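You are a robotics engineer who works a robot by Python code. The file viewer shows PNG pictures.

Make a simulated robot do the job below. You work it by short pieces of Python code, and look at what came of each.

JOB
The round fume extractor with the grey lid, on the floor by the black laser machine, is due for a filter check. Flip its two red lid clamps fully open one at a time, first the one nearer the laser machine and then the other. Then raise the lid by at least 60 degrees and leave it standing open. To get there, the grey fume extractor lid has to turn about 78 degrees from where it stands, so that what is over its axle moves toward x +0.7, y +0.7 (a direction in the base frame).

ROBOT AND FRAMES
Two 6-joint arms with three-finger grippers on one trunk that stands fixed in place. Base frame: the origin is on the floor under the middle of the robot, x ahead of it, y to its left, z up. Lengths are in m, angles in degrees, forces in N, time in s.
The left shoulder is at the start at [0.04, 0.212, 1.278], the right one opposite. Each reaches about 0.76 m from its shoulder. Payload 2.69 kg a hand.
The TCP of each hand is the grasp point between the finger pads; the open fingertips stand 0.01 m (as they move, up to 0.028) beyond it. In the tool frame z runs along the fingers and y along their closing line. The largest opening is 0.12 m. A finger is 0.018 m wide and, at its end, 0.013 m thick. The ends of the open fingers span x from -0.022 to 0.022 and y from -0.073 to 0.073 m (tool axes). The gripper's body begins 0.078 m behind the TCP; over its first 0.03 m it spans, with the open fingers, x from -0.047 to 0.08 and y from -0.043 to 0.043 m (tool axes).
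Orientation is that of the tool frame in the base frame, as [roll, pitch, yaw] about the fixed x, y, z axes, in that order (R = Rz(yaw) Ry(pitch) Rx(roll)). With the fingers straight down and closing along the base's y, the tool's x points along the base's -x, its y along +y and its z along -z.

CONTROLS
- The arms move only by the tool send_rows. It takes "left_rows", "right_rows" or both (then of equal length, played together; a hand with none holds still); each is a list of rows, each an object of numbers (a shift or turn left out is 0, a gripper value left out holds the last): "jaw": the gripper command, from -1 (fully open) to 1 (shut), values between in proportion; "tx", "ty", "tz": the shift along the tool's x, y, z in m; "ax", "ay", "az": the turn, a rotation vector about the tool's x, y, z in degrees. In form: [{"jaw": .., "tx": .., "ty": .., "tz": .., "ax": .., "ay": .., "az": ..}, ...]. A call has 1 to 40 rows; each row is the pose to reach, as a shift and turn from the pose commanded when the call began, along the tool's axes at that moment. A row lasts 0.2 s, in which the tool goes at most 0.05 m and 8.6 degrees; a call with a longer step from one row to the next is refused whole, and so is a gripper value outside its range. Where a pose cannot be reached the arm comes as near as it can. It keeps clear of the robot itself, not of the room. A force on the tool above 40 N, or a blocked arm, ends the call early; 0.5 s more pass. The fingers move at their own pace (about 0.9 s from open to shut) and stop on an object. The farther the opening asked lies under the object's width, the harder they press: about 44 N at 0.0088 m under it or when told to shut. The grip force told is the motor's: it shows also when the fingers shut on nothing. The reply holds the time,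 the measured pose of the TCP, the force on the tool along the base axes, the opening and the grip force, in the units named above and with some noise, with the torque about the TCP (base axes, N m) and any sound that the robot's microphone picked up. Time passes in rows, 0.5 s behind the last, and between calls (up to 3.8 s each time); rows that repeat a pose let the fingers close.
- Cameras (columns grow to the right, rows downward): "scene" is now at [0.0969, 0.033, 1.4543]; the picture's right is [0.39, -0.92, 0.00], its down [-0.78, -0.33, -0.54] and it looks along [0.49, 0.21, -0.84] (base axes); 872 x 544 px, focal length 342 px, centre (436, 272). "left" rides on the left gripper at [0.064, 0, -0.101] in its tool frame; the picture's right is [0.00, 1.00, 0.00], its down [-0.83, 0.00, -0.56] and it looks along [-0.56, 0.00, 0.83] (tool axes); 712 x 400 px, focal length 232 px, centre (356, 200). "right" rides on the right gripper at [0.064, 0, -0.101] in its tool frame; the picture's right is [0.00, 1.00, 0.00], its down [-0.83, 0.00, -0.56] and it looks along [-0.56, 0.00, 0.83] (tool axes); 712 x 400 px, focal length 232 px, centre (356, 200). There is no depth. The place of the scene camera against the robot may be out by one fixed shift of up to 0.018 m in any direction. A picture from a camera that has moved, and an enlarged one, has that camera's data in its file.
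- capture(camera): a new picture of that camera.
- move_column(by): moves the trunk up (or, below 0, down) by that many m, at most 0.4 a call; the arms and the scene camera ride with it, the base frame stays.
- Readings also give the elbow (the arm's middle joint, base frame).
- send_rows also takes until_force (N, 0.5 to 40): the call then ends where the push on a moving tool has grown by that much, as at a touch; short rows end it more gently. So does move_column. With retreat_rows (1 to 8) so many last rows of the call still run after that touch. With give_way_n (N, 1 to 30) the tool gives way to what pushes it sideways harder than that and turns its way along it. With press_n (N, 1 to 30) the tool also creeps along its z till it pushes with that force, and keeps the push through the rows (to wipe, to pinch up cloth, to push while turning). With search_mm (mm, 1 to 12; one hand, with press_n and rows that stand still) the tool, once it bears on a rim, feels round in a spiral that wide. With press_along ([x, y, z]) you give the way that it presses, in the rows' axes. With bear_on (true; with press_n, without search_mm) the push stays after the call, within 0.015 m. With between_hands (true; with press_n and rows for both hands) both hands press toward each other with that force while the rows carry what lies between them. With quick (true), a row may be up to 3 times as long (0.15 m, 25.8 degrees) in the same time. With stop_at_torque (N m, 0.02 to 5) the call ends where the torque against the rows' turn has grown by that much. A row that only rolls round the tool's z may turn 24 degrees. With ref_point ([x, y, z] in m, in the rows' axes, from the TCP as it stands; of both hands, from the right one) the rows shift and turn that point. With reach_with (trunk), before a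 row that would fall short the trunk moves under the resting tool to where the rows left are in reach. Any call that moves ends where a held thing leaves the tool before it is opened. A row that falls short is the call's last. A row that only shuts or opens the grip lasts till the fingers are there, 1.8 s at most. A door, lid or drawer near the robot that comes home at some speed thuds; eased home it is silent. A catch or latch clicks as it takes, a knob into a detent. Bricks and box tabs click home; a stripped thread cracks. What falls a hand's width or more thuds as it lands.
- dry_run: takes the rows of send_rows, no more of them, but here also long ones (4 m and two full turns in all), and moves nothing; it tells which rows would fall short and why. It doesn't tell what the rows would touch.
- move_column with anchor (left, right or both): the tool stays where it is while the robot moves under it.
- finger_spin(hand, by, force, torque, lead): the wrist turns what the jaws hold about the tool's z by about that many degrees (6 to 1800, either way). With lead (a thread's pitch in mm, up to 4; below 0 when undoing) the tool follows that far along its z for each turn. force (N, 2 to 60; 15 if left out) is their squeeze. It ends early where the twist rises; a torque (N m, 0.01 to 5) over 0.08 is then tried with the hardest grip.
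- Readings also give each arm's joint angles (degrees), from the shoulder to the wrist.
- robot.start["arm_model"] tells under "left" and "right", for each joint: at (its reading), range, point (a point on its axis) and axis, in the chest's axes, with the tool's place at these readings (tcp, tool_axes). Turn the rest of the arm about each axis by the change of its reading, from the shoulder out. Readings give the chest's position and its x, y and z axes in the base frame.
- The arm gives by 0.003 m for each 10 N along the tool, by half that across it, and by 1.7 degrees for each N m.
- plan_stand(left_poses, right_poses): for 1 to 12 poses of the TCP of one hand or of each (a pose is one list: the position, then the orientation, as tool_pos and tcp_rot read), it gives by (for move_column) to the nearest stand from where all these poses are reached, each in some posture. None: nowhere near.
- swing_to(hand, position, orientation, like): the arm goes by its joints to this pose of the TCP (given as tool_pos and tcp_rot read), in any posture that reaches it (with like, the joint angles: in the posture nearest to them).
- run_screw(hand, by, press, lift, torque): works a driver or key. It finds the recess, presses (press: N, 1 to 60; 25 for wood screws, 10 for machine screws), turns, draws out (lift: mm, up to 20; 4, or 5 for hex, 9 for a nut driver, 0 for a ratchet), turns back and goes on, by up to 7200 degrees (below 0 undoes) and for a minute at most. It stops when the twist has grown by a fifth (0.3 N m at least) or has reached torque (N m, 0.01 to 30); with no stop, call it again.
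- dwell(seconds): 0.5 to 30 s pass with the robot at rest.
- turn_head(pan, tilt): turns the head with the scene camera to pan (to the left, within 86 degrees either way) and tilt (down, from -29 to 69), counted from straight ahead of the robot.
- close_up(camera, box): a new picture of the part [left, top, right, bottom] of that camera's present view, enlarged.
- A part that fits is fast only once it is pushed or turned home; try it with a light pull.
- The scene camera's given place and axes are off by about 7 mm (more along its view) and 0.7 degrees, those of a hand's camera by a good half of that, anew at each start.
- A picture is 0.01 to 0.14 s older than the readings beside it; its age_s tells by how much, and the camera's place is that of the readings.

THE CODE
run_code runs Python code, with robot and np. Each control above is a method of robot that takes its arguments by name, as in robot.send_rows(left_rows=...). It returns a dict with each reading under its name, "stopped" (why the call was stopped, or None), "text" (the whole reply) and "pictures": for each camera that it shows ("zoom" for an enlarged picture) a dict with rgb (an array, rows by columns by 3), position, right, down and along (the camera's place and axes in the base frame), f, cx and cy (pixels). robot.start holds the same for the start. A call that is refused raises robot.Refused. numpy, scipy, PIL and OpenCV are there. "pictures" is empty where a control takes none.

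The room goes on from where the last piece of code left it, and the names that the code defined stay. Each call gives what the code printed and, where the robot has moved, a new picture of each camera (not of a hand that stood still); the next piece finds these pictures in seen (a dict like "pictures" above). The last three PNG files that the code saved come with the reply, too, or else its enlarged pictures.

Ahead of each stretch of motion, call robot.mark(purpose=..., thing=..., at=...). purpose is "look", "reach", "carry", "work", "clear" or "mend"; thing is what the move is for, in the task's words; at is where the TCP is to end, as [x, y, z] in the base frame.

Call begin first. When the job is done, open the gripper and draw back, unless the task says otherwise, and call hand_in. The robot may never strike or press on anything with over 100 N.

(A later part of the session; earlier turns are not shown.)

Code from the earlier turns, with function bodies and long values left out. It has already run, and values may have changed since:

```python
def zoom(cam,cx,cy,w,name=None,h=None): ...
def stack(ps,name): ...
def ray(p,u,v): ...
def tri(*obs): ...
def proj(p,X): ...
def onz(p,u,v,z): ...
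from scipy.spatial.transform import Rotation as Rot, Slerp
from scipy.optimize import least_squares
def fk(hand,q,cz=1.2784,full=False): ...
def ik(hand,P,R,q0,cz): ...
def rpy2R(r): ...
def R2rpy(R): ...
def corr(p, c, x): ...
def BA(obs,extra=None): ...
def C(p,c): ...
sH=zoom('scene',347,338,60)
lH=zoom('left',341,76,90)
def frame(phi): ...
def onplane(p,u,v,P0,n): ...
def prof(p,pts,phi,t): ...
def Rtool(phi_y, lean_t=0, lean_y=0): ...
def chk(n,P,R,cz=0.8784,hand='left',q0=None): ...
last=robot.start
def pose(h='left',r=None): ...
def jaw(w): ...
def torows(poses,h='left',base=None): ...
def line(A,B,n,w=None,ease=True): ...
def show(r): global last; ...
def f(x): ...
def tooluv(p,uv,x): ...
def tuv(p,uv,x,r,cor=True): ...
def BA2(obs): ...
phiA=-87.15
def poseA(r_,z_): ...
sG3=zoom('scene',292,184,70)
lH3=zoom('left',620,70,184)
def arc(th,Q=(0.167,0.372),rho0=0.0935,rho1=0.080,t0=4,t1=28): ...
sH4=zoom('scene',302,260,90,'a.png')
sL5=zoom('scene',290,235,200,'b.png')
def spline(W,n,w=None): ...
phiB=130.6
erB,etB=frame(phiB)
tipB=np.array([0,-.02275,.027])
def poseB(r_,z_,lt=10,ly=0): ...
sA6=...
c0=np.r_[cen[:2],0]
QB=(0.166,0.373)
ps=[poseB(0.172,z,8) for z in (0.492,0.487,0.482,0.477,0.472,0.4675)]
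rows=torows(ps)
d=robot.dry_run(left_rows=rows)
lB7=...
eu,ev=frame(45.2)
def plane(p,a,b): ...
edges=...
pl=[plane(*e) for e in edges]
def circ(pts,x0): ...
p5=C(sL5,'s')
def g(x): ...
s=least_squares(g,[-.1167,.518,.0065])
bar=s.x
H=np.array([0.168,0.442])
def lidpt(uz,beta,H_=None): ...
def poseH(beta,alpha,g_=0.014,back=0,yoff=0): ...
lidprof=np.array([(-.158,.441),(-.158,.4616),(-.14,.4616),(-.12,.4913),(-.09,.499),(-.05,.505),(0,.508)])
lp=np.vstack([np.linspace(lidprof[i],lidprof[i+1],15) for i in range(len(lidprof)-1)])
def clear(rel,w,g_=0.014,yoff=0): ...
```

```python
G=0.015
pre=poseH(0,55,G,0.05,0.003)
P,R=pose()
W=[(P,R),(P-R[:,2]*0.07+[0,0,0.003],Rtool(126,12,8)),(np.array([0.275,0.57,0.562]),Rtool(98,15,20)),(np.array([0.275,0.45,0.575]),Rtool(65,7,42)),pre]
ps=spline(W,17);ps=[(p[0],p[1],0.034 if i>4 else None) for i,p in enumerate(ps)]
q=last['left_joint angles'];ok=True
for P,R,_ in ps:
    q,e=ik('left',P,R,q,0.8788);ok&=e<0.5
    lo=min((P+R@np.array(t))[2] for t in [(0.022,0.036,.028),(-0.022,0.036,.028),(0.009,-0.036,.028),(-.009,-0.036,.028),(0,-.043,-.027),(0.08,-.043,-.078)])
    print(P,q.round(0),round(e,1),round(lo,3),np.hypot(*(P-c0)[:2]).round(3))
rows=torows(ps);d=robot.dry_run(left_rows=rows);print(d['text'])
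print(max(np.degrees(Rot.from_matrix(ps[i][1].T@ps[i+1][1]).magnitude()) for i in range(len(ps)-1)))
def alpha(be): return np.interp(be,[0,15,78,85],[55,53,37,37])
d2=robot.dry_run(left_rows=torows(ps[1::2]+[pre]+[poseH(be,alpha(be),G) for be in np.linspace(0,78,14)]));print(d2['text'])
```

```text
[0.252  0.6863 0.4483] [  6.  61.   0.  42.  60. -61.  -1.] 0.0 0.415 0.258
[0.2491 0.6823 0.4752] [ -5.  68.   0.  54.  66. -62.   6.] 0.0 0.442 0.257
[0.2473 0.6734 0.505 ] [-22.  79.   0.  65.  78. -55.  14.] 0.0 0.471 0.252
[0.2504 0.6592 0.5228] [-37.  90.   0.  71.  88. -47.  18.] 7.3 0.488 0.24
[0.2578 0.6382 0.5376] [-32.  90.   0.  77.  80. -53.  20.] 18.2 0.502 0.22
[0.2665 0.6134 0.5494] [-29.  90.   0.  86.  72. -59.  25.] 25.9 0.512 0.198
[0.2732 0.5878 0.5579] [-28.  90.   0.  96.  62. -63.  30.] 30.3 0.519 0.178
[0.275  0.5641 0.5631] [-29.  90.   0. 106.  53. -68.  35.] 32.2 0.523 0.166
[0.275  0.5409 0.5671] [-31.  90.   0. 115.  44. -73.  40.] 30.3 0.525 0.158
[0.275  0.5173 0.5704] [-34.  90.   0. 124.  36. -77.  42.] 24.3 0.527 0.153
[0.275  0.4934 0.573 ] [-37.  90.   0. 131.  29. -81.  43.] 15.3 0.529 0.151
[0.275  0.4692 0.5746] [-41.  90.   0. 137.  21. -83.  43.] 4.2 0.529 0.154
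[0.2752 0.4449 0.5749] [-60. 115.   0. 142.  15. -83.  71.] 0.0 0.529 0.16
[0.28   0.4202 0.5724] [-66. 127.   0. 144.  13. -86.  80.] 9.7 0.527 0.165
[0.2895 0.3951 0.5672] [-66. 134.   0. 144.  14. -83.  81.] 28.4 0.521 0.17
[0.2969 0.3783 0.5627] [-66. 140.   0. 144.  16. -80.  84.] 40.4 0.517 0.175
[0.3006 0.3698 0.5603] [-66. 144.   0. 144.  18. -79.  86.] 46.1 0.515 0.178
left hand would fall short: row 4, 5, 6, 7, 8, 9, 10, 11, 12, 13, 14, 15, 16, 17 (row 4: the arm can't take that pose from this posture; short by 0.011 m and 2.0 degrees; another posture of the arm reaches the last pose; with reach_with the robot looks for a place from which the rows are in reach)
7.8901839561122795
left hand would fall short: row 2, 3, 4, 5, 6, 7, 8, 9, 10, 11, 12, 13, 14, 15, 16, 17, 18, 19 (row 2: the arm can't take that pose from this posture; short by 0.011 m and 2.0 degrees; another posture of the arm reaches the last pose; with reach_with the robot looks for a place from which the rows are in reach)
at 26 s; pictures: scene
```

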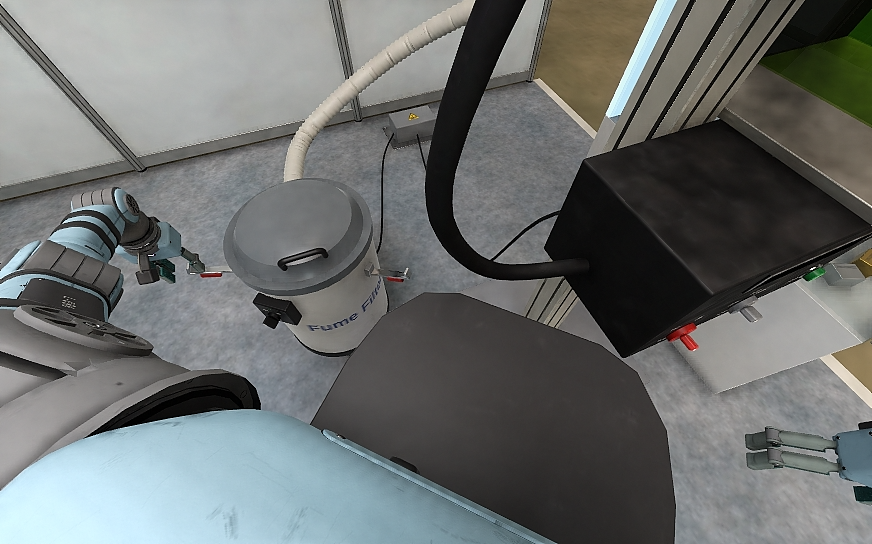

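```python
def Rz_(zdir,phi):
    z=np.array(zdir,float);z/=np.linalg.norm(z);xh=frame(phi+90)[0]
    x=xh-z*(xh@z);x/=np.linalg.norm(x);return np.array([x,np.cross(z,x),z]).T
pre=poseH(0,52,G,0.045,0.003)
P,R=pose()
W=[(P,R),(np.array([0.262,0.672,0.50]),Rz_([.04,.17,-1],122)),(np.array([0.30,0.57,0.565]),Rz_([.06,.3,-1],96)),(np.array([0.305,0.45,0.578]),Rz_([.3,.6,-1],68)),pre]
ps=spline(W,17);ps=[(p[0],p[1],0.034 if i>4 else None) for i,p in enumerate(ps)]
q=last['left_joint angles'];ok=True
hb=np.array([c0+eu*bar[0]+[0,0,bar[1]]+ev*t for t in np.linspace(-.042,.042,9)])
for P,R,_ in ps:
    q,e=ik('left',P,R,q,0.8788);ok&=e<0.5
    X=np.array([P+R@np.array(t) for t in [(0.022,0.036,.028),(-0.022,0.036,.028),(0.022,0.017,.028),(-0.022,0.017,.028),(0.009,-0.036,.028),(-.009,-0.036,.028),(0,-.017,.028),(0,-.043,-.027),(0.08,-.043,-.078)]])
    print(P,q.round(0),round(e,1),round(X[:,2].min(),3),np.hypot(*(P-c0)[:2]).round(3),np.linalg.norm(X[:,None]-hb,axis=2).min().round(3))
rows=torows(ps);d=robot.dry_run(left_rows=rows);print(d['text'])
print(max(np.degrees(Rot.from_matrix(ps[i][1].T@ps[i+1][1]).magnitude()) for i in range(len(ps)-1)))
def alpha(be): return np.interp(be,[0,20,78,85],[52,52,37,37])
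d2=robot.dry_run(left_rows=torows(ps[1::2]+[pre]+[poseH(be,alpha(be),G) for be in np.linspace(0,78,14)]));print(d2['text'])
for be in np.linspace(0,78,14): q=chk(f'{be:.0f}',*poseH(be,alpha(be),G),q0=q)
```

```text
[0.2547 0.6864 0.4461] [ 10.  60.   0.  39.  58. -62.  -4.] 0.0 0.413 0.256 0.181
[0.2569 0.6824 0.4688] [  6.  63.   0.  45.  60. -67.  -2.] 0.0 0.436 0.252 0.179
[0.2612 0.6736 0.4967] [  3.  67.   0.  53.  63. -72.  -1.] 0.0 0.464 0.242 0.178
[0.2679 0.6602 0.5166] [ -0.  71.   0.  60.  65. -74.   1.] 0.0 0.483 0.228 0.175
[0.2779 0.6396 0.5343] [ -6.  75.   0.  70.  68. -75.   5.] 0.0 0.5 0.206 0.163
[0.2885 0.6148 0.5491] [-11.  80.   0.  80.  69. -74.   9.] 0.0 0.514 0.182 0.141
[0.2968 0.5886 0.56  ] [-18.  85.   0.  90.  70. -70.  15.] 0.0 0.523 0.159 0.118
[0.3005 0.564  0.5661] [-23.  90.   0.  98.  68. -68.  20.] 1.4 0.528 0.143 0.099
[0.3021 0.5391 0.5703] [-23.  90.   0. 107.  61. -71.  23.] 1.3 0.531 0.131 0.08
[0.3035 0.5131 0.5739] [-30.  98.   0. 115.  58. -67.  32.] 0.0 0.533 0.124 0.056
[0.3044 0.487  0.5764] [-39. 108.   0. 122.  52. -63.  45.] 0.0 0.535 0.122 0.034
[0.3049 0.4619 0.5778] [-46. 118.   0. 129.  43. -63.  59.] 0.0 0.535 0.126 0.017
[0.305  0.4385 0.5775] [-54. 129.   0. 135.  34. -66.  73.] 0.0 0.533 0.134 0.016
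[0.305  0.4162 0.574 ] [-64. 140.   0. 139.  26. -73.  87.] 0.0 0.529 0.145 0.023
[0.305  0.3947 0.5678] [-66. 143.   0. 142.  21. -78.  88.] 16.0 0.522 0.158 0.027
[0.3049 0.3809 0.5626] [-66. 143.   0. 143.  18. -79.  86.] 30.1 0.517 0.168 0.032
[0.3049 0.3741 0.5598] [-66. 142.   0. 144.  16. -79.  84.] 37.1 0.514 0.172 0.035
every row is in reach
8.114468992726112
every row is in reach
0 [0.329 0.398 0.53 ] [-66. 133.   0. 135.  11. -70.  75.] 44.2 elb [0.24 0.42 0.94] wr [0.22 0.32 0.72]
6 [0.336 0.405 0.56 ] [-66. 139.   0. 137.  14. -76.  79.] 24.2 elb [0.25 0.4  0.94] wr [0.22 0.3  0.73]
12 [0.345 0.414 0.589] [-66. 142.   0. 138.  17. -81.  82.] 4.4 elb [0.26 0.39 0.95] wr [0.22 0.29 0.73]
18 [0.356 0.425 0.617] [-58. 137.   0. 138.  18. -80.  74.] 0.0 elb [0.24 0.41 0.97] wr [0.23 0.3  0.75]
24 [0.369 0.439 0.643] [-48. 130.   0. 137.  22. -74.  60.] 0.0 elb [0.2  0.44 0.98] wr [0.25 0.32 0.78]
30 [0.384 0.454 0.667] [-37. 124.   0. 133.  29. -69.  46.] 0.0 elb [0.16 0.46 0.99] wr [0.27 0.34 0.81]
36 [0.401 0.471 0.689] [-30. 121.   0. 128.  37. -64.  34.] 0.0 elb [0.14 0.46 1.  ] wr [0.29 0.36 0.84]
42 [0.42  0.49  0.708] [-26. 122.   0. 121.  46. -58.  24.] 0.0 elb [0.13 0.46 1.  ] wr [0.31 0.38 0.86]
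48 [0.439 0.51  0.724] [-26. 124.   0. 113.  54. -51.  16.] 0.0 elb [0.14 0.45 1.01] wr [0.33 0.4  0.88]
54 [0.46  0.53  0.738] [-28. 128.   0. 103.  65. -44.   6.] 0.0 elb [0.15 0.44 1.02] wr [0.35 0.42 0.9 ]
60 [0.482 0.552 0.748] [-32. 131.   0.  91.  79. -38.  -7.] 0.0 elb [0.17 0.43 1.03] wr [0.38 0.45 0.91]
66 [0.504 0.575 0.755] [-39. 135.   0.  78.  98. -33. -24.] 0.0 elb [0.19 0.42 1.02] wr [0.4  0.47 0.92]
72 [0.527 0.597 0.758] [-47. 138.   0.  61. 122. -33. -46.] 0.0 elb [0.22 0.41 1.01] wr [0.43 0.5  0.93]
78 [0.549 0.62  0.759] [-62. 141.   0.  36. 150. -42. -69.] 0.0 elb [0.26 0.39 0.96] wr [0.46 0.53 0.93]
at 26 s; pictures: scene
```

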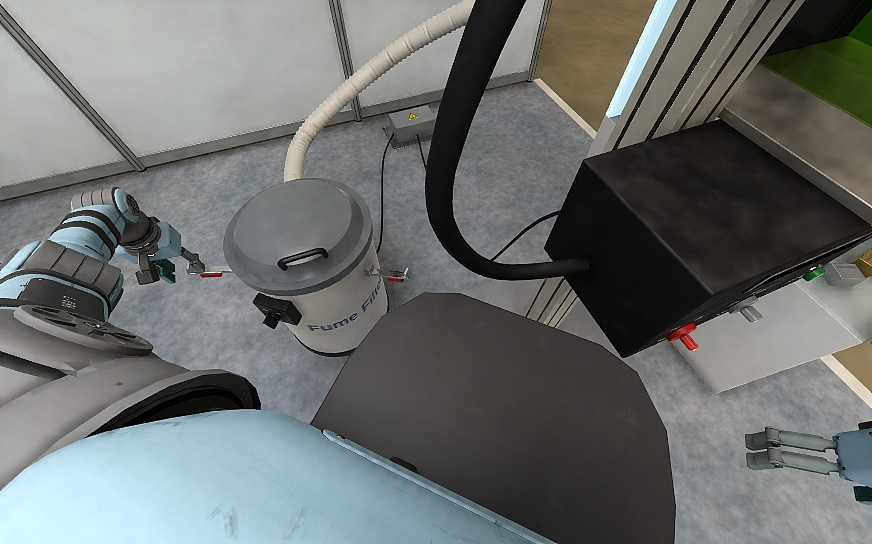

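```python
P,R=pose()
W=[(P,R),(np.array([0.262,0.672,0.50]),Rz_([.0,.18,-1],122)),(np.array([0.295,0.57,0.568]),Rz_([-.07,.33,-1],96)),(np.array([0.297,0.45,0.587]),Rz_([.14,.64,-1],68)),pre]
ps=spline(W,19);ps=[(p[0],p[1],0.034 if i>4 else None) for i,p in enumerate(ps)]
q=last['left_joint angles'];ok=True
for P,R,_ in ps:
    q,e=ik('left',P,R,q,0.8788)
    X=np.array([P+R@np.array(t) for t in [(0.022,0.036,.028),(-0.022,0.036,.028),(0.022,0.017,.028),(-0.022,0.017,.028),(0.009,-0.036,.028),(-.009,-0.036,.028),(0,-.017,.028),(0,-.043,-.027),(0.08,-.043,-.078)]])
    cl=np.linalg.norm(X[:,None]-hb,axis=2).min();ok&=(e<0.5)and q[1]<80 and cl>0.022
    print(P,q.round(0),round(e,1),round(X[:,2].min(),3),cl.round(3))
mx=max(np.degrees(Rot.from_matrix(ps[i][1].T@ps[i+1][1]).magnitude()) for i in range(len(ps)-1))
rows=torows(ps);d=robot.dry_run(left_rows=rows);print(d['text'],mx,ok)
if ok and mx<8.5 and 'every row' in d['text']:
    robot.mark(purpose='reach',thing='handle of the grey fume extractor lid',at=poseH(0,52,G)[0].tolist())
    show(robot.send_rows(left_rows=rows));r8=last
    lH8=zoom('left',350,170,300,'a.png');sH8=zoom('scene',300,265,230,'b.png')
```

```text
[0.2546 0.6866 0.4445] [ 10.  60.   0.  38.  57. -62.  -4.] 0.0 0.412 0.18
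[0.2565 0.6834 0.4644] [  9.  62.   0.  43.  58. -67.  -3.] 0.0 0.431 0.178
[0.2601 0.6761 0.4905] [  7.  65.   0.  50.  58. -73.  -1.] 0.0 0.457 0.176
[0.2648 0.666  0.5098] [  6.  67.   0.  56.  58. -78.  -1.] 0.0 0.476 0.175
[0.2722 0.6499 0.5269] [  4.  69.   0.  63.  58. -82.   1.] 0.0 0.492 0.17
[0.2807 0.6291 0.542 ] [  3.  70.   0.  72.  57. -86.   4.] 0.0 0.506 0.153
[0.2885 0.6058 0.5547] [  1.  71.   0.  81.  56. -90.   6.] 0.0 0.518 0.133
[0.2938 0.5823 0.5642] [  1.  71.   0.  89.  54. -94.   8.] 0.0 0.527 0.113
[0.2953 0.5601 0.5706] [ -0.  70.   0.  97.  51. -98.   9.] 0.0 0.532 0.097
[0.2957 0.5367 0.576 ] [  -0.   68.    0.  104.   47. -103.    9.] 0.0 0.536 0.08
[0.296  0.5123 0.5807] [   1.   64.    0.  112.   42. -109.    7.] 0.0 0.54 0.058
[0.2963 0.488  0.5843] [   1.   59.    0.  119.   35. -115.    4.] 0.0 0.542 0.04
[0.2966 0.465  0.5865] [  -2.   57.    0.  126.   30. -115.    3.] 6.0 0.543 0.027
[0.2972 0.4443 0.5868] [  -5.   54.    0.  132.   23. -115.   -2.] 9.5 0.543 0.025
[0.2984 0.4251 0.5841] [  -7.   44.    0.  137.    8. -115.  -13.] 8.0 0.539 0.029
[0.3003 0.4069 0.5783] [  -9.   32.    0.  140.   -9. -112.  -27.] 0.0 0.533 0.032
[0.3025 0.3899 0.57  ] [ -15.   25.    0.  142.  -18. -101.  -34.] 0.0 0.524 0.033
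[0.3041 0.3792 0.5634] [-20.  20.   0. 142. -23. -92. -37.] 0.0 0.518 0.034
[0.3049 0.3741 0.5598] [-22.  19.   0. 141. -25. -87. -38.] 0.0 0.514 0.035
left hand would fall short: row 13, 14, 15, 16 (row 13: joint 5 at its end (1 is at the shoulder); short by 0.025 m and 6.0 degrees; another posture of the arm reaches the last pose; with reach_with the robot looks for a place from which the rows are in reach) 7.935698084497497 False
at 26 s; pictures: scene
```

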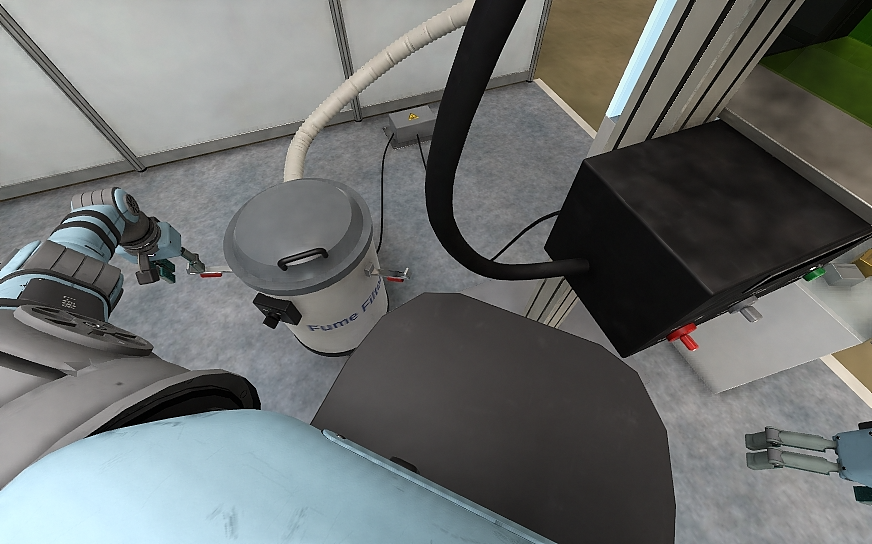

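```python
P,R=pose()
W=[(P,R),(np.array([0.262,0.672,0.50]),Rz_([.0,.18,-1],122)),(np.array([0.295,0.57,0.568]),Rz_([-.04,.33,-1],96)),(np.array([0.297,0.45,0.587]),Rz_([.235,.66,-1],68)),pre]
ps=spline(W,19);ps=[(p[0],p[1],0.034 if i>4 else None) for i,p in enumerate(ps)]
q=last['left_joint angles'];ok=True
for P,R,_ in ps:
    q,e=ik('left',P,R,q,0.8788)
    X=np.array([P+R@np.array(t) for t in [(0.022,0.036,.028),(-0.022,0.036,.028),(0.022,0.017,.028),(-0.022,0.017,.028),(0.009,-0.036,.028),(-.009,-0.036,.028),(0,-.017,.028),(0,-.043,-.027),(0.08,-.043,-.078)]])
    cl=np.linalg.norm(X[:,None]-hb,axis=2).min();ok&=(e<0.5)and q[1]<80 and cl>0.022
    print(P,q.round(0),round(e,1),round(X[:,2].min(),3),cl.round(3))
mx=max(np.degrees(Rot.from_matrix(ps[i][1].T@ps[i+1][1]).magnitude()) for i in range(len(ps)-1))
rows=torows(ps);d=robot.dry_run(left_rows=rows);print(d['text'],mx,ok)
if ok and mx<8.5 and 'every row' in d['text']:
    robot.mark(purpose='reach',thing='handle of the grey fume extractor lid',at=poseH(0,52,G)[0].tolist())
    show(robot.send_rows(left_rows=rows));r8=last
    lH8=zoom('left',350,170,300,'a.png');sH8=zoom('scene',300,265,230,'b.png')
```

```text
[0.2546 0.6866 0.4444] [ 11.  60.   0.  38.  57. -62.  -4.] 0.0 0.412 0.18
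[0.2565 0.6835 0.4642] [  9.  62.   0.  43.  57. -67.  -3.] 0.0 0.431 0.178
[0.2601 0.6762 0.4901] [  7.  65.   0.  50.  58. -73.  -1.] 0.0 0.457 0.176
[0.2647 0.6663 0.5094] [  6.  67.   0.  55.  58. -78.  -1.] 0.0 0.475 0.175
[0.2719 0.6503 0.5265] [  4.  69.   0.  63.  58. -82.   1.] 0.0 0.492 0.17
[0.2804 0.6297 0.5416] [  1.  71.   0.  72.  59. -85.   4.] 0.0 0.506 0.154
[0.2882 0.6066 0.5543] [ -1.  72.   0.  81.  58. -88.   7.] 0.0 0.518 0.133
[0.2937 0.5832 0.5639] [ -2.  73.   0.  90.  56. -90.   9.] 0.0 0.527 0.114
[0.2953 0.5614 0.5702] [ -5.  74.   0.  98.  55. -92.  12.] 0.0 0.532 0.098
[0.2957 0.5389 0.5755] [ -6.  74.   0. 106.  51. -95.  13.] 0.0 0.536 0.082
[0.296  0.5156 0.5802] [  -6.   71.    0.  113.   46. -100.   13.] 0.0 0.539 0.061
[0.2962 0.4923 0.5839] [  -5.   66.    0.  121.   39. -106.   11.] 0.0 0.542 0.043
[0.2965 0.4696 0.5862] [  -4.   59.    0.  127.   30. -112.    5.] 0.0 0.543 0.029
[0.2971 0.4485 0.587 ] [  -5.   52.    0.  133.   19. -115.   -2.] 0.9 0.543 0.024
[0.2982 0.4286 0.5846] [  -8.   44.    0.  138.    6. -115.  -12.] 0.6 0.54 0.027
[0.3    0.4096 0.5788] [ -11.   35.    0.  141.   -7. -110.  -23.] 0.0 0.534 0.031
[0.3023 0.3914 0.5703] [ -16.   26.    0.  142.  -17. -100.  -32.] 0.0 0.525 0.032
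[0.304  0.3798 0.5635] [-20.  21.   0. 142. -22. -91. -37.] 0.0 0.518 0.034
[0.3049 0.3741 0.5598] [-22.  19.   0. 141. -25. -87. -38.] 0.0 0.514 0.035
every row is in reach 7.309291288011502 False
at 26 s; pictures: scene
```

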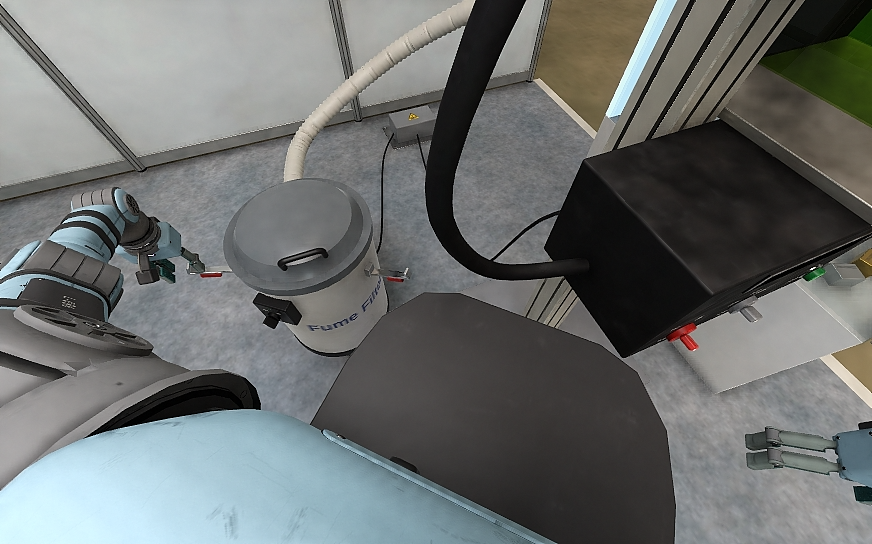

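```python
W[3]=(np.array([0.296,0.45,0.587]),Rz_([.255,.67,-1],68))
ps=spline(W,18);ps=[(p[0],p[1],0.034 if i>4 else None) for i,p in enumerate(ps)]
q=last['left_joint angles'];qs=[]
for P,R,_ in ps:
    q,e=ik('left',P,R,q,0.8788);qs.append(np.r_[q,e])
qs=np.array(qs);print(qs.max(0),qs.min(0))
mx=max(np.degrees(Rot.from_matrix(ps[i][1].T@ps[i+1][1]).magnitude()) for i in range(len(ps)-1))
rows=torows(ps);d=robot.dry_run(left_rows=rows);print(d['text'],mx)
if qs[:,7].max()<.5 and qs[:,1].max()<80 and mx<8.5 and 'every row' in d['text']:
    robot.mark(purpose='reach',thing='handle of the grey fume extractor lid',at=poseH(0,52,G)[0].tolist())
    show(robot.send_rows(left_rows=rows));r8=last;print(pre[0],R2rpy(pre[1]))
    lH8=zoom('left',350,170,300,'a.png');sH8=zoom('scene',300,265,250,'b.png')
```

```text
[ 10.4279  74.5415   0.     142.0812  58.2831 -62.5134  14.2846   0.    ] [ -21.7661   18.5033    0.       37.9783  -24.5054 -114.794   -38.4511
    0.    ]
every row is in reach 7.610838564984297
stopped: None
  time_s 29.8
  left_tool_pos [0.3051, 0.3736, 0.5541]
  left_tcp_rot [127.5, -0.9, 135.5]
  left_contact_force [-0.1, 0.4, 0.5]
  left_torque [0.05, -0.01, 0.02]
  left_gripper_width 0.0336
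  left_grasp_force 0.0
  left_joint angles [-21.4, 16.3, 0.0, 139.5, -26.6, -85.1, -40.0]
  right_tool_pos [0.3094, -0.4295, 0.5102]
  right_contact_force [0.8, 0.3, 0.1]
  chest position [-0.0005, 0.0001, 0.8782]
[0.3049 0.3741 0.5598] [128.    0.  135.2]
at 30 s; pictures: scene, left, a.png, b.png
```

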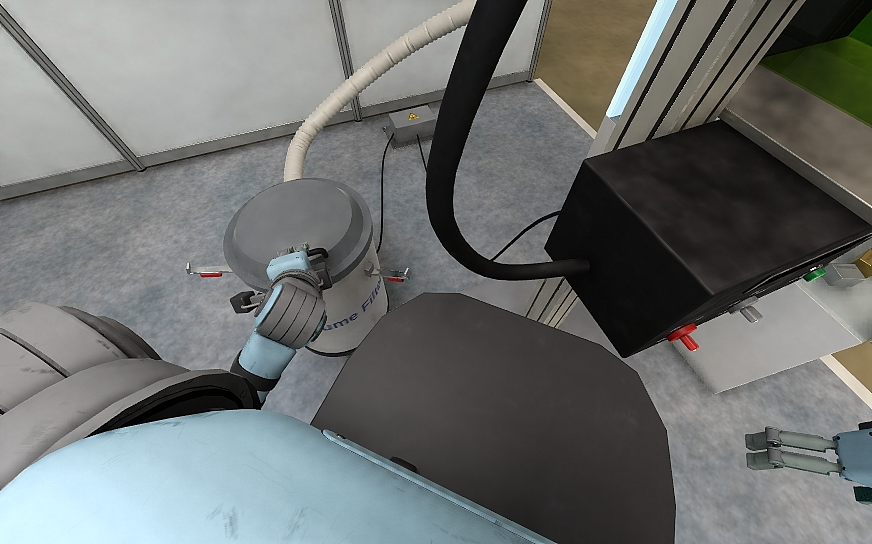

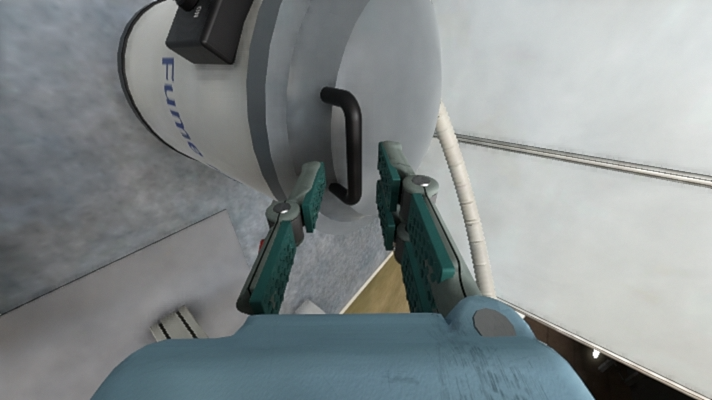

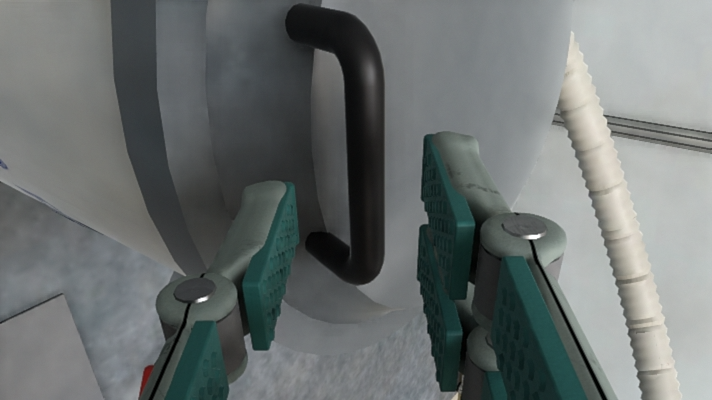

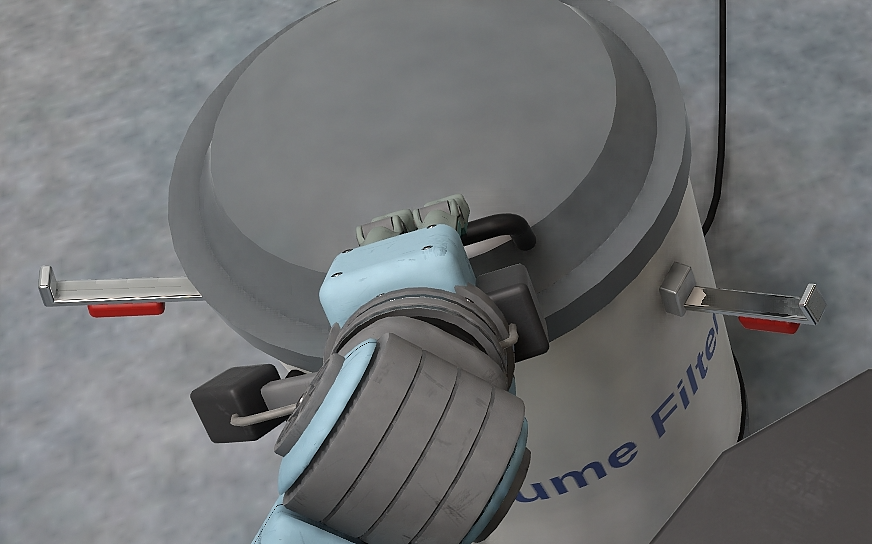

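```python
pl+=[plane(C(lH8,'l'),(345,100),(351,235)),plane(C(lH8,'l'),(385,100),(385,235))]
s=least_squares(g,bar);print(s.x,s.fun);bar=s.x
P,R=pose();print('bar in tool',R.T@(c0+eu*bar[0]+[0,0,bar[1]]-P))
if np.abs(s.fun).max()<0.002:
    T1=poseH(0,52,G,0.0,0.001)
    ps=line(pose(),T1,6)+[(T1[0],T1[1],0.0075)]*2
    robot.mark(purpose='reach',thing='handle of the grey fume extractor lid',at=T1[0].tolist())
    show(robot.send_rows(left_rows=torows(ps)));r9=last;print(T1[0])
    lH9=zoom('left',350,170,300,'a.png');sH9=zoom('scene',300,250,150,'b.png')
```

```text
[-0.1274  0.5225  0.0057] [-0.0002  0.0001 -0.001   0.     -0.0004 -0.0003  0.0009  0.0001]
bar in tool [-0.0002  0.0024  0.055 ]
stopped: None
  time_s 32.2
  left_tool_pos [0.328, 0.3987, 0.5314]
  left_tcp_rot [128.4, -0.2, 134.8]
  left_contact_force [-0.8, -3.4, -0.7]
  left_torque [0.04, 0.14, -0.12]
  left_gripper_width 0.0117
  left_grasp_force 18.2
  left_joint angles [-19.4, 24.0, 0.0, 131.0, -20.4, -80.7, -32.7]
  right_tool_pos [0.3095, -0.4295, 0.5102]
  right_contact_force [-0.1, 0.6, -0.7]
  chest position [-0.0003, 0.0002, 0.8782]
[0.3287 0.398  0.5326]
at 32 s; pictures: scene, left, a.png, b.png
```

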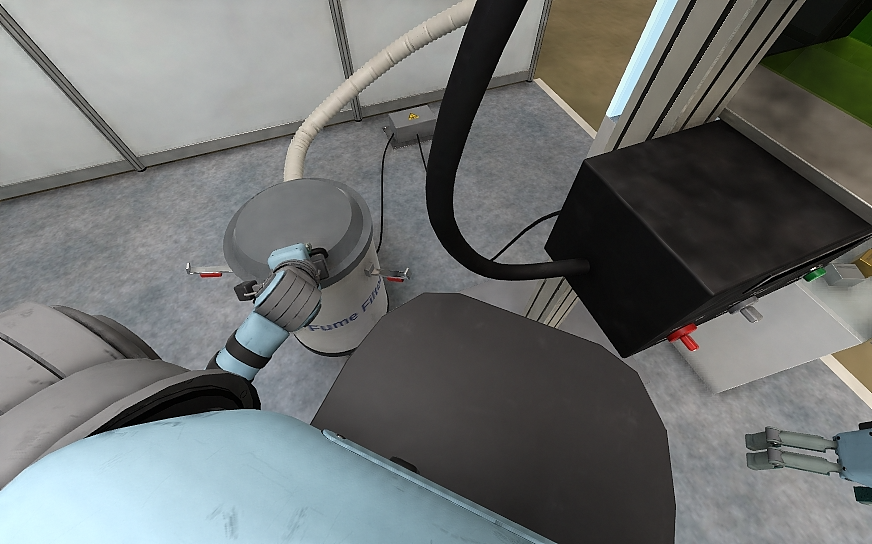

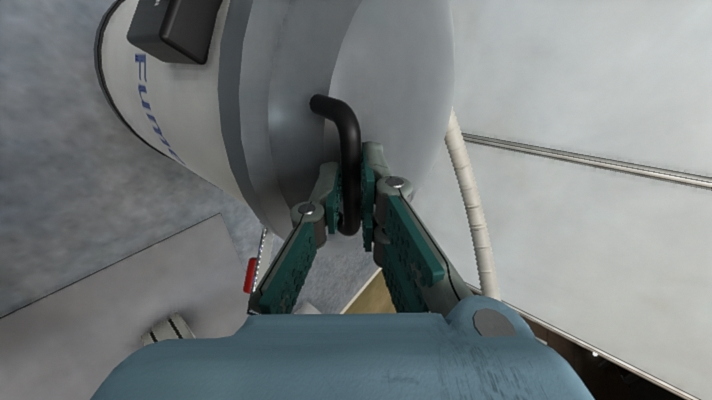

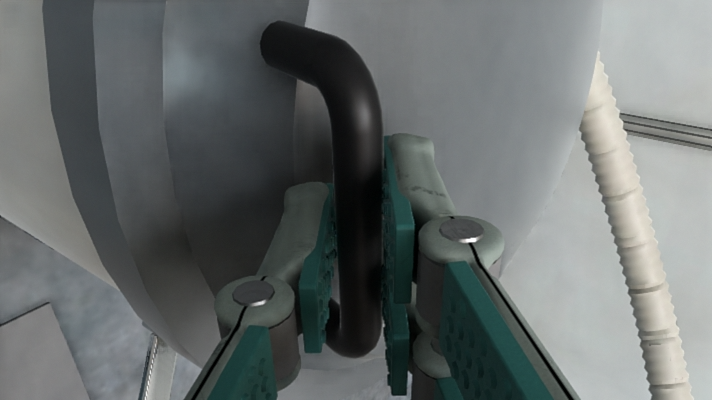

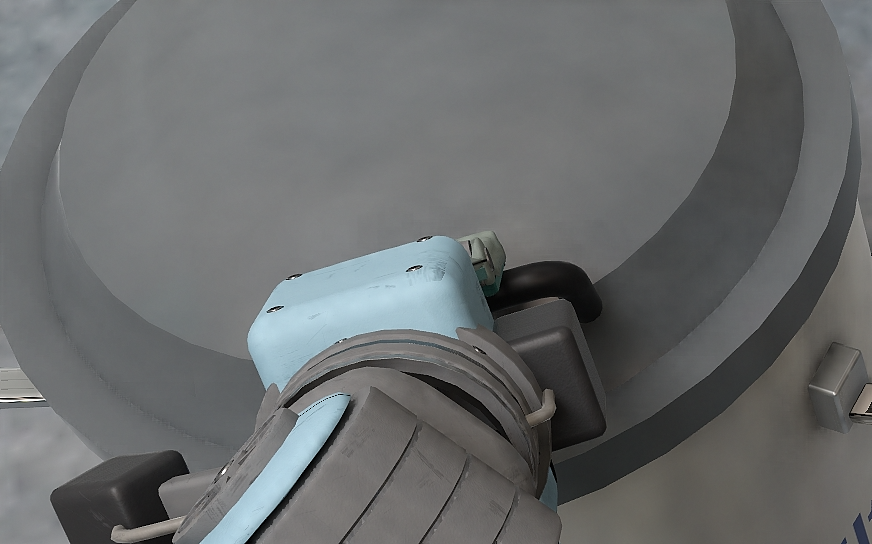

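```python
def prog(n):
    v=np.minimum(1,np.minimum(np.arange(1,n+1),np.arange(n,0,-1))/3.);return np.cumsum(v)/v.sum()
ps=[poseH(be,alpha(be),G,0,0.001) for be in 36*prog(14)]
rows=torows(ps,base=T1);d=robot.dry_run(left_rows=rows);print(d['text'])
if 'every row' in d['text']:
    robot.mark(purpose='work',thing='grey fume extractor lid',at=poseH(78,37,G)[0].tolist())
    show(robot.send_rows(left_rows=rows));r10=last;T2=ps[-1];print(T2[0])
    lH10=zoom('left',350,170,300,'a.png');sH10=zoom('scene',300,215,300,'b.png')
```

```text
every row is in reach
stopped: None
  time_s 35.5
  left_tool_pos [0.4, 0.469, 0.6926]
  left_tcp_rot [132.7, -0.2, 134.2]
  left_contact_force [-8.7, -7.0, 0.1]
  left_torque [-0.01, 0.25, -0.21]
  left_gripper_width 0.0117
  left_grasp_force 17.7
  left_joint angles [11.2, 59.8, 0.0, 128.0, 24.4, -102.2, -26.3]
  right_tool_pos [0.309, -0.4299, 0.5101]
  right_contact_force [0.2, -0.2, 1.1]
  chest position [-0.0007, -0.0016, 0.8797]
[0.4023 0.4722 0.6916]
at 35 s; pictures: scene, left, a.png, b.png
```

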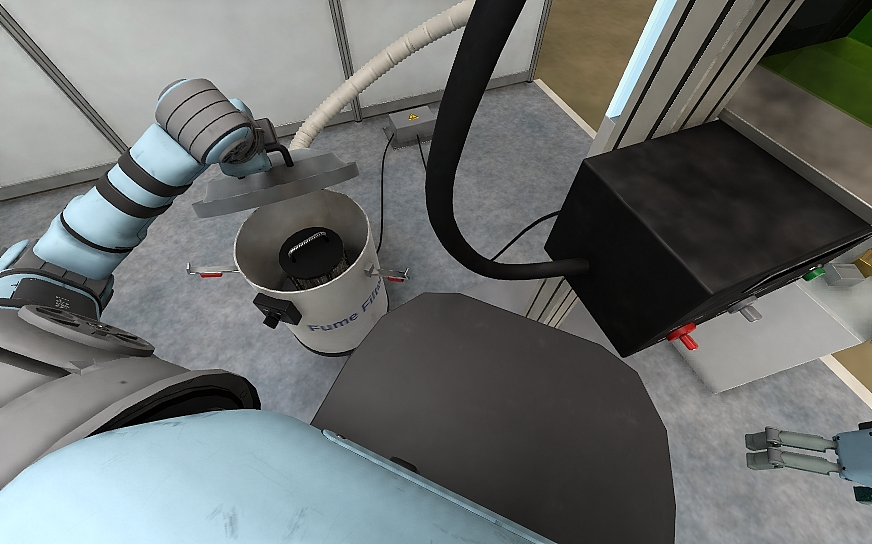

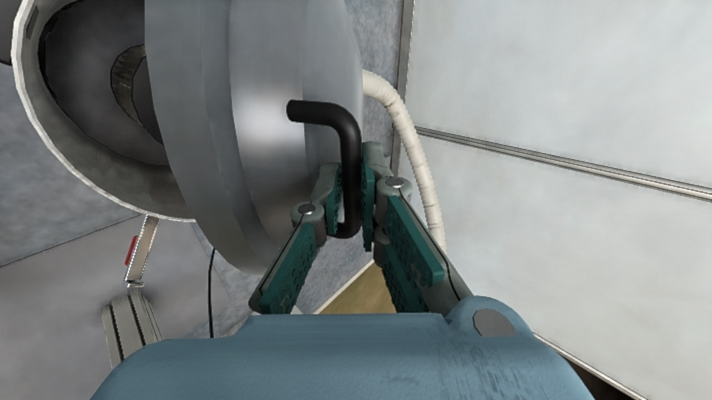

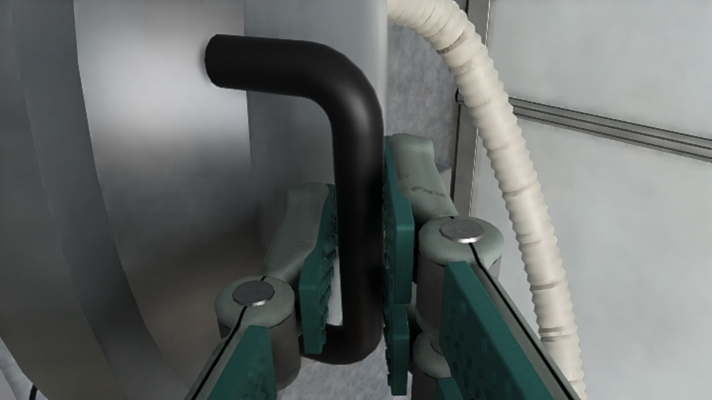

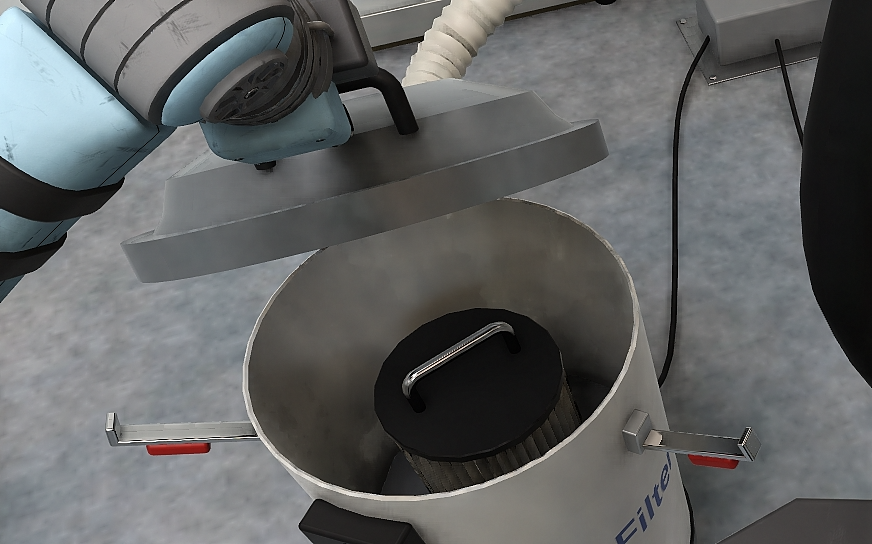

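```python
L10=seen['left'];S10=seen['scene']
def ring(r_,z_,beta,H_,n=721):
    a=np.linspace(0,2*np.pi,n);d=np.c_[r_*np.cos(a)-H_[0],np.full(n,z_-H_[1])];b=np.radians(beta)
    u=H_[0]+d[:,0]*np.cos(b)+d[:,1]*np.sin(b);z=H_[1]-d[:,0]*np.sin(b)+d[:,1]*np.cos(b)
    return c0+u[:,None]*eu+(r_*np.sin(a))[:,None]*ev+z[:,None]*[0,0,1]
def rd(p,uv,X):
    d=X-p['position'];z=d@p['along'];m=z>0.02
    U=np.c_[p['cx']+p['f']*(d@p['right'])/z,p['cy']+p['f']*(d@p['down'])/z]
    D=np.linalg.norm(U-uv,axis=1);D[~m]=1e9;i=min(max(D.argmin(),1),len(U)-2)
    t=U[i+1]-U[i-1];t/=np.linalg.norm(t);w=np.array(uv)-U[i]
    return (t[0]*w[1]-t[1]*w[0])/p['f']*z[i]
zt,zb=0.4616,0.4375
print('closed',[round(rd(C(lH9,'l'),uv,ring(.158,z,0,H)[180:540])*1000,1) for z,uv in [(zb,(43,10)),(zb,(52,120)),(zb,(85,225)),(zt,(93,10)),(zt,(99,130)),(zt,(130,245))]])
E=[(C(sH10,'s'),zt,uv) for uv in [(160,237),(260,214),(380,184),(500,153),(570,132)]]+[(C(sH10,'s'),zb,uv) for uv in [(200,274),(320,248),(420,221),(520,193),(590,166)]]
E+=[(C(L10,'l'),zb,uv) for uv in [(145,30),(150,90),(165,150),(190,210),(225,258)]]+[(C(lH10,'l'),zt,uv) for uv in [(18,30),(30,130),(60,260)]]
def fh(x):
    r=[rd(p,uv,ring(.158,z,x[0],x[1:])[170:550])/.001 for p,z,uv in E]
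    return r+[(x[1]-.17)/.008,(x[2]-.443)/.008]
s=least_squares(fh,[36,.168,.442],x_scale=[1,.003,.003],diff_step=1e-3);print(s.x,np.round(s.fun,1))
P,R=pose();u,z=lidpt(bar[:2],s.x[0],s.x[1:]);print('bar in tool',R.T@(c0+eu*u+[0,0,z]-P))
print('end: old',lidpt(bar[:2],78),'new',lidpt(bar[:2],78,s.x[1:]))
```

```text
closed [np.float64(-0.3), np.float64(0.2), np.float64(-0.2), np.float64(-0.4), np.float64(-0.2), np.float64(-0.9)]
[36.6315  0.1703  0.449 ] [-0.7 -0.7 -0.5  0.4  0.3 -0.7  0.2  0.1  1.3  0.2 -0.5  0.3  0.2 -0.1
 -0.2 -0.8  0.1  1.1  0.   0.7]
bar in tool [0.0008 0.0039 0.0145]
end: old [0.1853 0.7477] new [0.1804 0.7555]
at 35 s; pictures: none, as the robot has not moved
```

```python
H=np.array([0.171,0.4485])
def alpha2(be): return np.interp(be,[36,77.5],[alpha(36),37.5])
ps=[poseH(be,alpha2(be),G,0,0.0) for be in 36+41.5*prog(16)]
chk('end',*ps[-1],q0=last['left_joint angles'])
rows=torows(ps,base=T2);d=robot.dry_run(left_rows=rows);print(d['text'])
if 'every row' in d['text']:
    robot.mark(purpose='work',thing='grey fume extractor lid',at=ps[-1][0].tolist())
    show(robot.send_rows(left_rows=rows));r11=last;T3=ps[-1];print(T3[0]);print(last['text'])
    lH11=zoom('left',320,190,360,'a.png');sH11=zoom('scene',300,170,360,'b.png')
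```

```text
end [0.546 0.617 0.768] [ 76.  39.   0.  41.   3. -83. -79.] 0.0 elb [0.27 0.4  0.85] wr [0.45 0.52 0.94]
every row is in reach
stopped: None
  time_s 39.1
  left_tool_pos [0.5462, 0.617, 0.7656]
  left_tcp_rot [143.6, -0.2, 134.3]
  left_contact_force [-3.5, -3.4, -5.1]
  left_torque [-0.09, 0.16, -0.3]
  left_gripper_width 0.0117
  left_grasp_force 17.9
  left_joint angles [77.7, 38.8, 0.0, 37.4, 2.4, -81.4, -81.0]
  right_tool_pos [0.3096, -0.4293, 0.5102]
  right_contact_force [-0.7, 1.0, -0.4]
  chest position [0.0009, 0.0008, 0.8791]
[0.5458 0.6167 0.7678]
time_s: 39.1
left_tool_pos: [0.5462, 0.617, 0.7656]
left_tcp_rot: [143.6, -0.2, 134.3]
left_contact_force: [-3.5, -3.4, -5.1]
left_torque: [-0.09, 0.16, -0.3]
left_gripper_width: 0.0117
left_grasp_force: 17.9
left_joint angles: [77.7, 38.8, 0.0, 37.4, 2.4, -81.4, -81.0]
left_elbow: [0.2666, 0.3962, 0.8553]
right_tool_pos: [0.3096, -0.4293, 0.5102]
right_tcp_rot: [-179.9, 0.0, -180.0]
right_contact_force: [-0.7, 1.0, -0.4]
right_torque: [0.02, -0.01, 0.0]
right_gripper_width: 0.1199
right_grasp_force: 0.0
right_joint angles: [1.2, 54.8, 0.0, 103.2, 55.7, -98.8, 10.8]
right_elbow: [0.0707, -0.4497, 0.7126]
left joints allow a turn about the tool's z of: [90.0, -250.0]
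trunk travel left (down, up): [-0.005, 0.492]
chest position: [0.0009, 0.0008, 0.8791]
chest axes: [[1.0, 0.0002, -0.0006], [-0.0002, 1.0, -0.0003], [0.0006, 0.0003, 1.0]]
head pan, tilt: [23.2, 57.5]
at 39 s; pictures: scene, left, a.png, b.png
```

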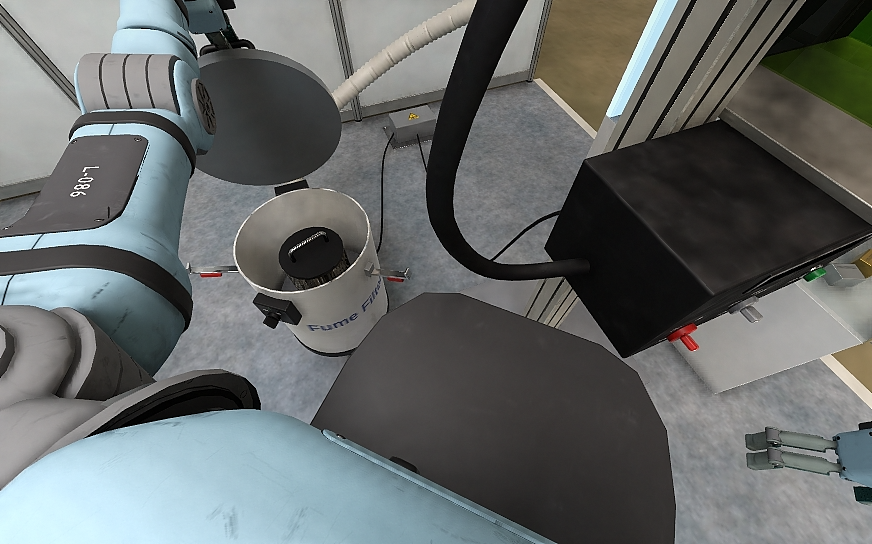

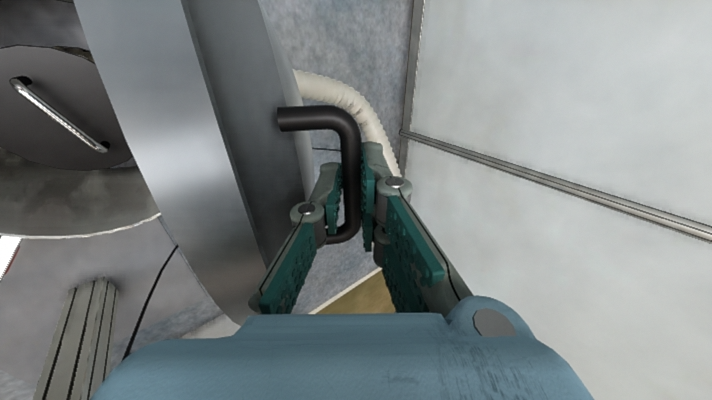

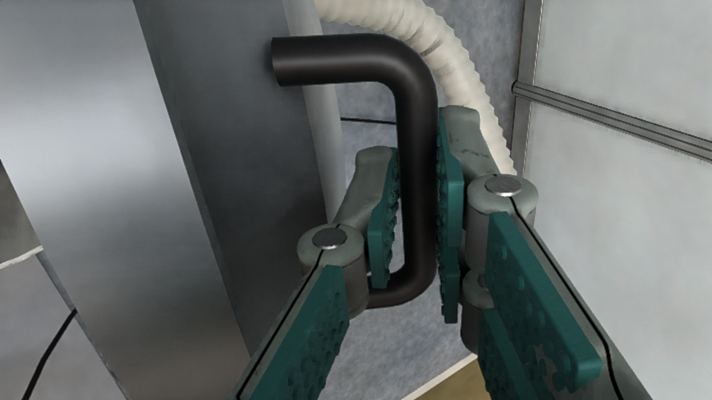

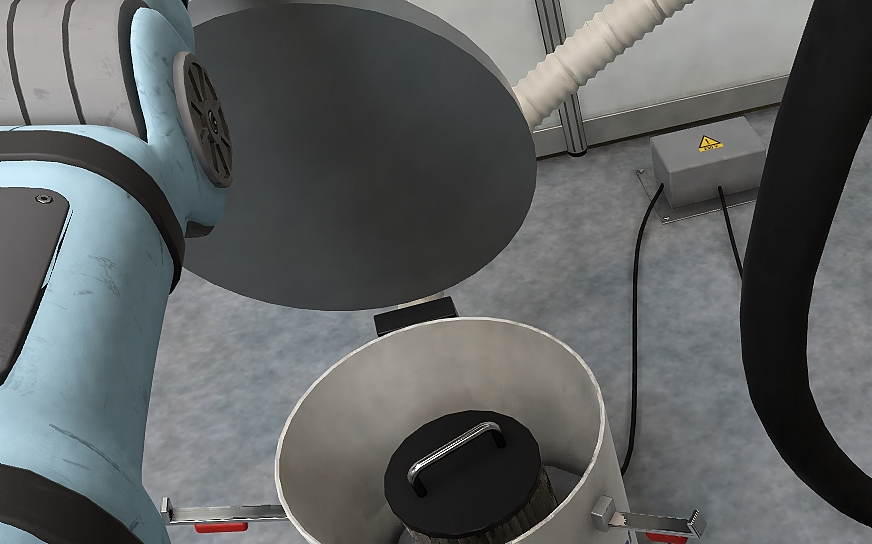

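```python
def lidangle(p,pts,b0=78):
    s=least_squares(lambda x:[rd(C(p,'s'),uv,ring(.158,zb,x[0],H))/.001 for uv in pts],[b0],diff_step=1e-3);return s.x,np.round(s.fun,1)
print(lidangle(sH11,[(300,3),(400,19),(480,66),(529,130),(535,190),(500,251),(440,291),(330,310),(230,291)]))
robot.mark(purpose='clear',thing='grey fume extractor lid',at=T3[0].tolist())
show(robot.send_rows(left_rows=[{'jaw':jaw(0.023)}]));r12=last
lH12=zoom('left',320,190,360,'a.png');sH12=zoom('scene',300,170,360,'b.png')
```

```text
(array([78.024]), array([-0.4,  0. ,  2.2,  0.7, -0.1,  1.3,  0.8,  1.1,  0.4]))
stopped: None
  time_s 40.9
  left_tool_pos [0.5466, 0.6171, 0.7654]
  left_tcp_rot [143.6, -0.4, 134.0]
  left_contact_force [-1.1, 0.4, 0.3]
  left_torque [0.01, 0.0, 0.0]
  left_gripper_width 0.0232
  left_grasp_force 0.0
  left_joint angles [78.2, 38.7, 0.0, 36.4, 2.1, -81.0, -81.5]
  right_tool_pos [0.3094, -0.4295, 0.5102]
  right_contact_force [0.7, 0.7, -1.0]
  chest position [0.0007, 0.0006, 0.8791]
at 41 s; pictures: scene, left, a.png, b.png
```

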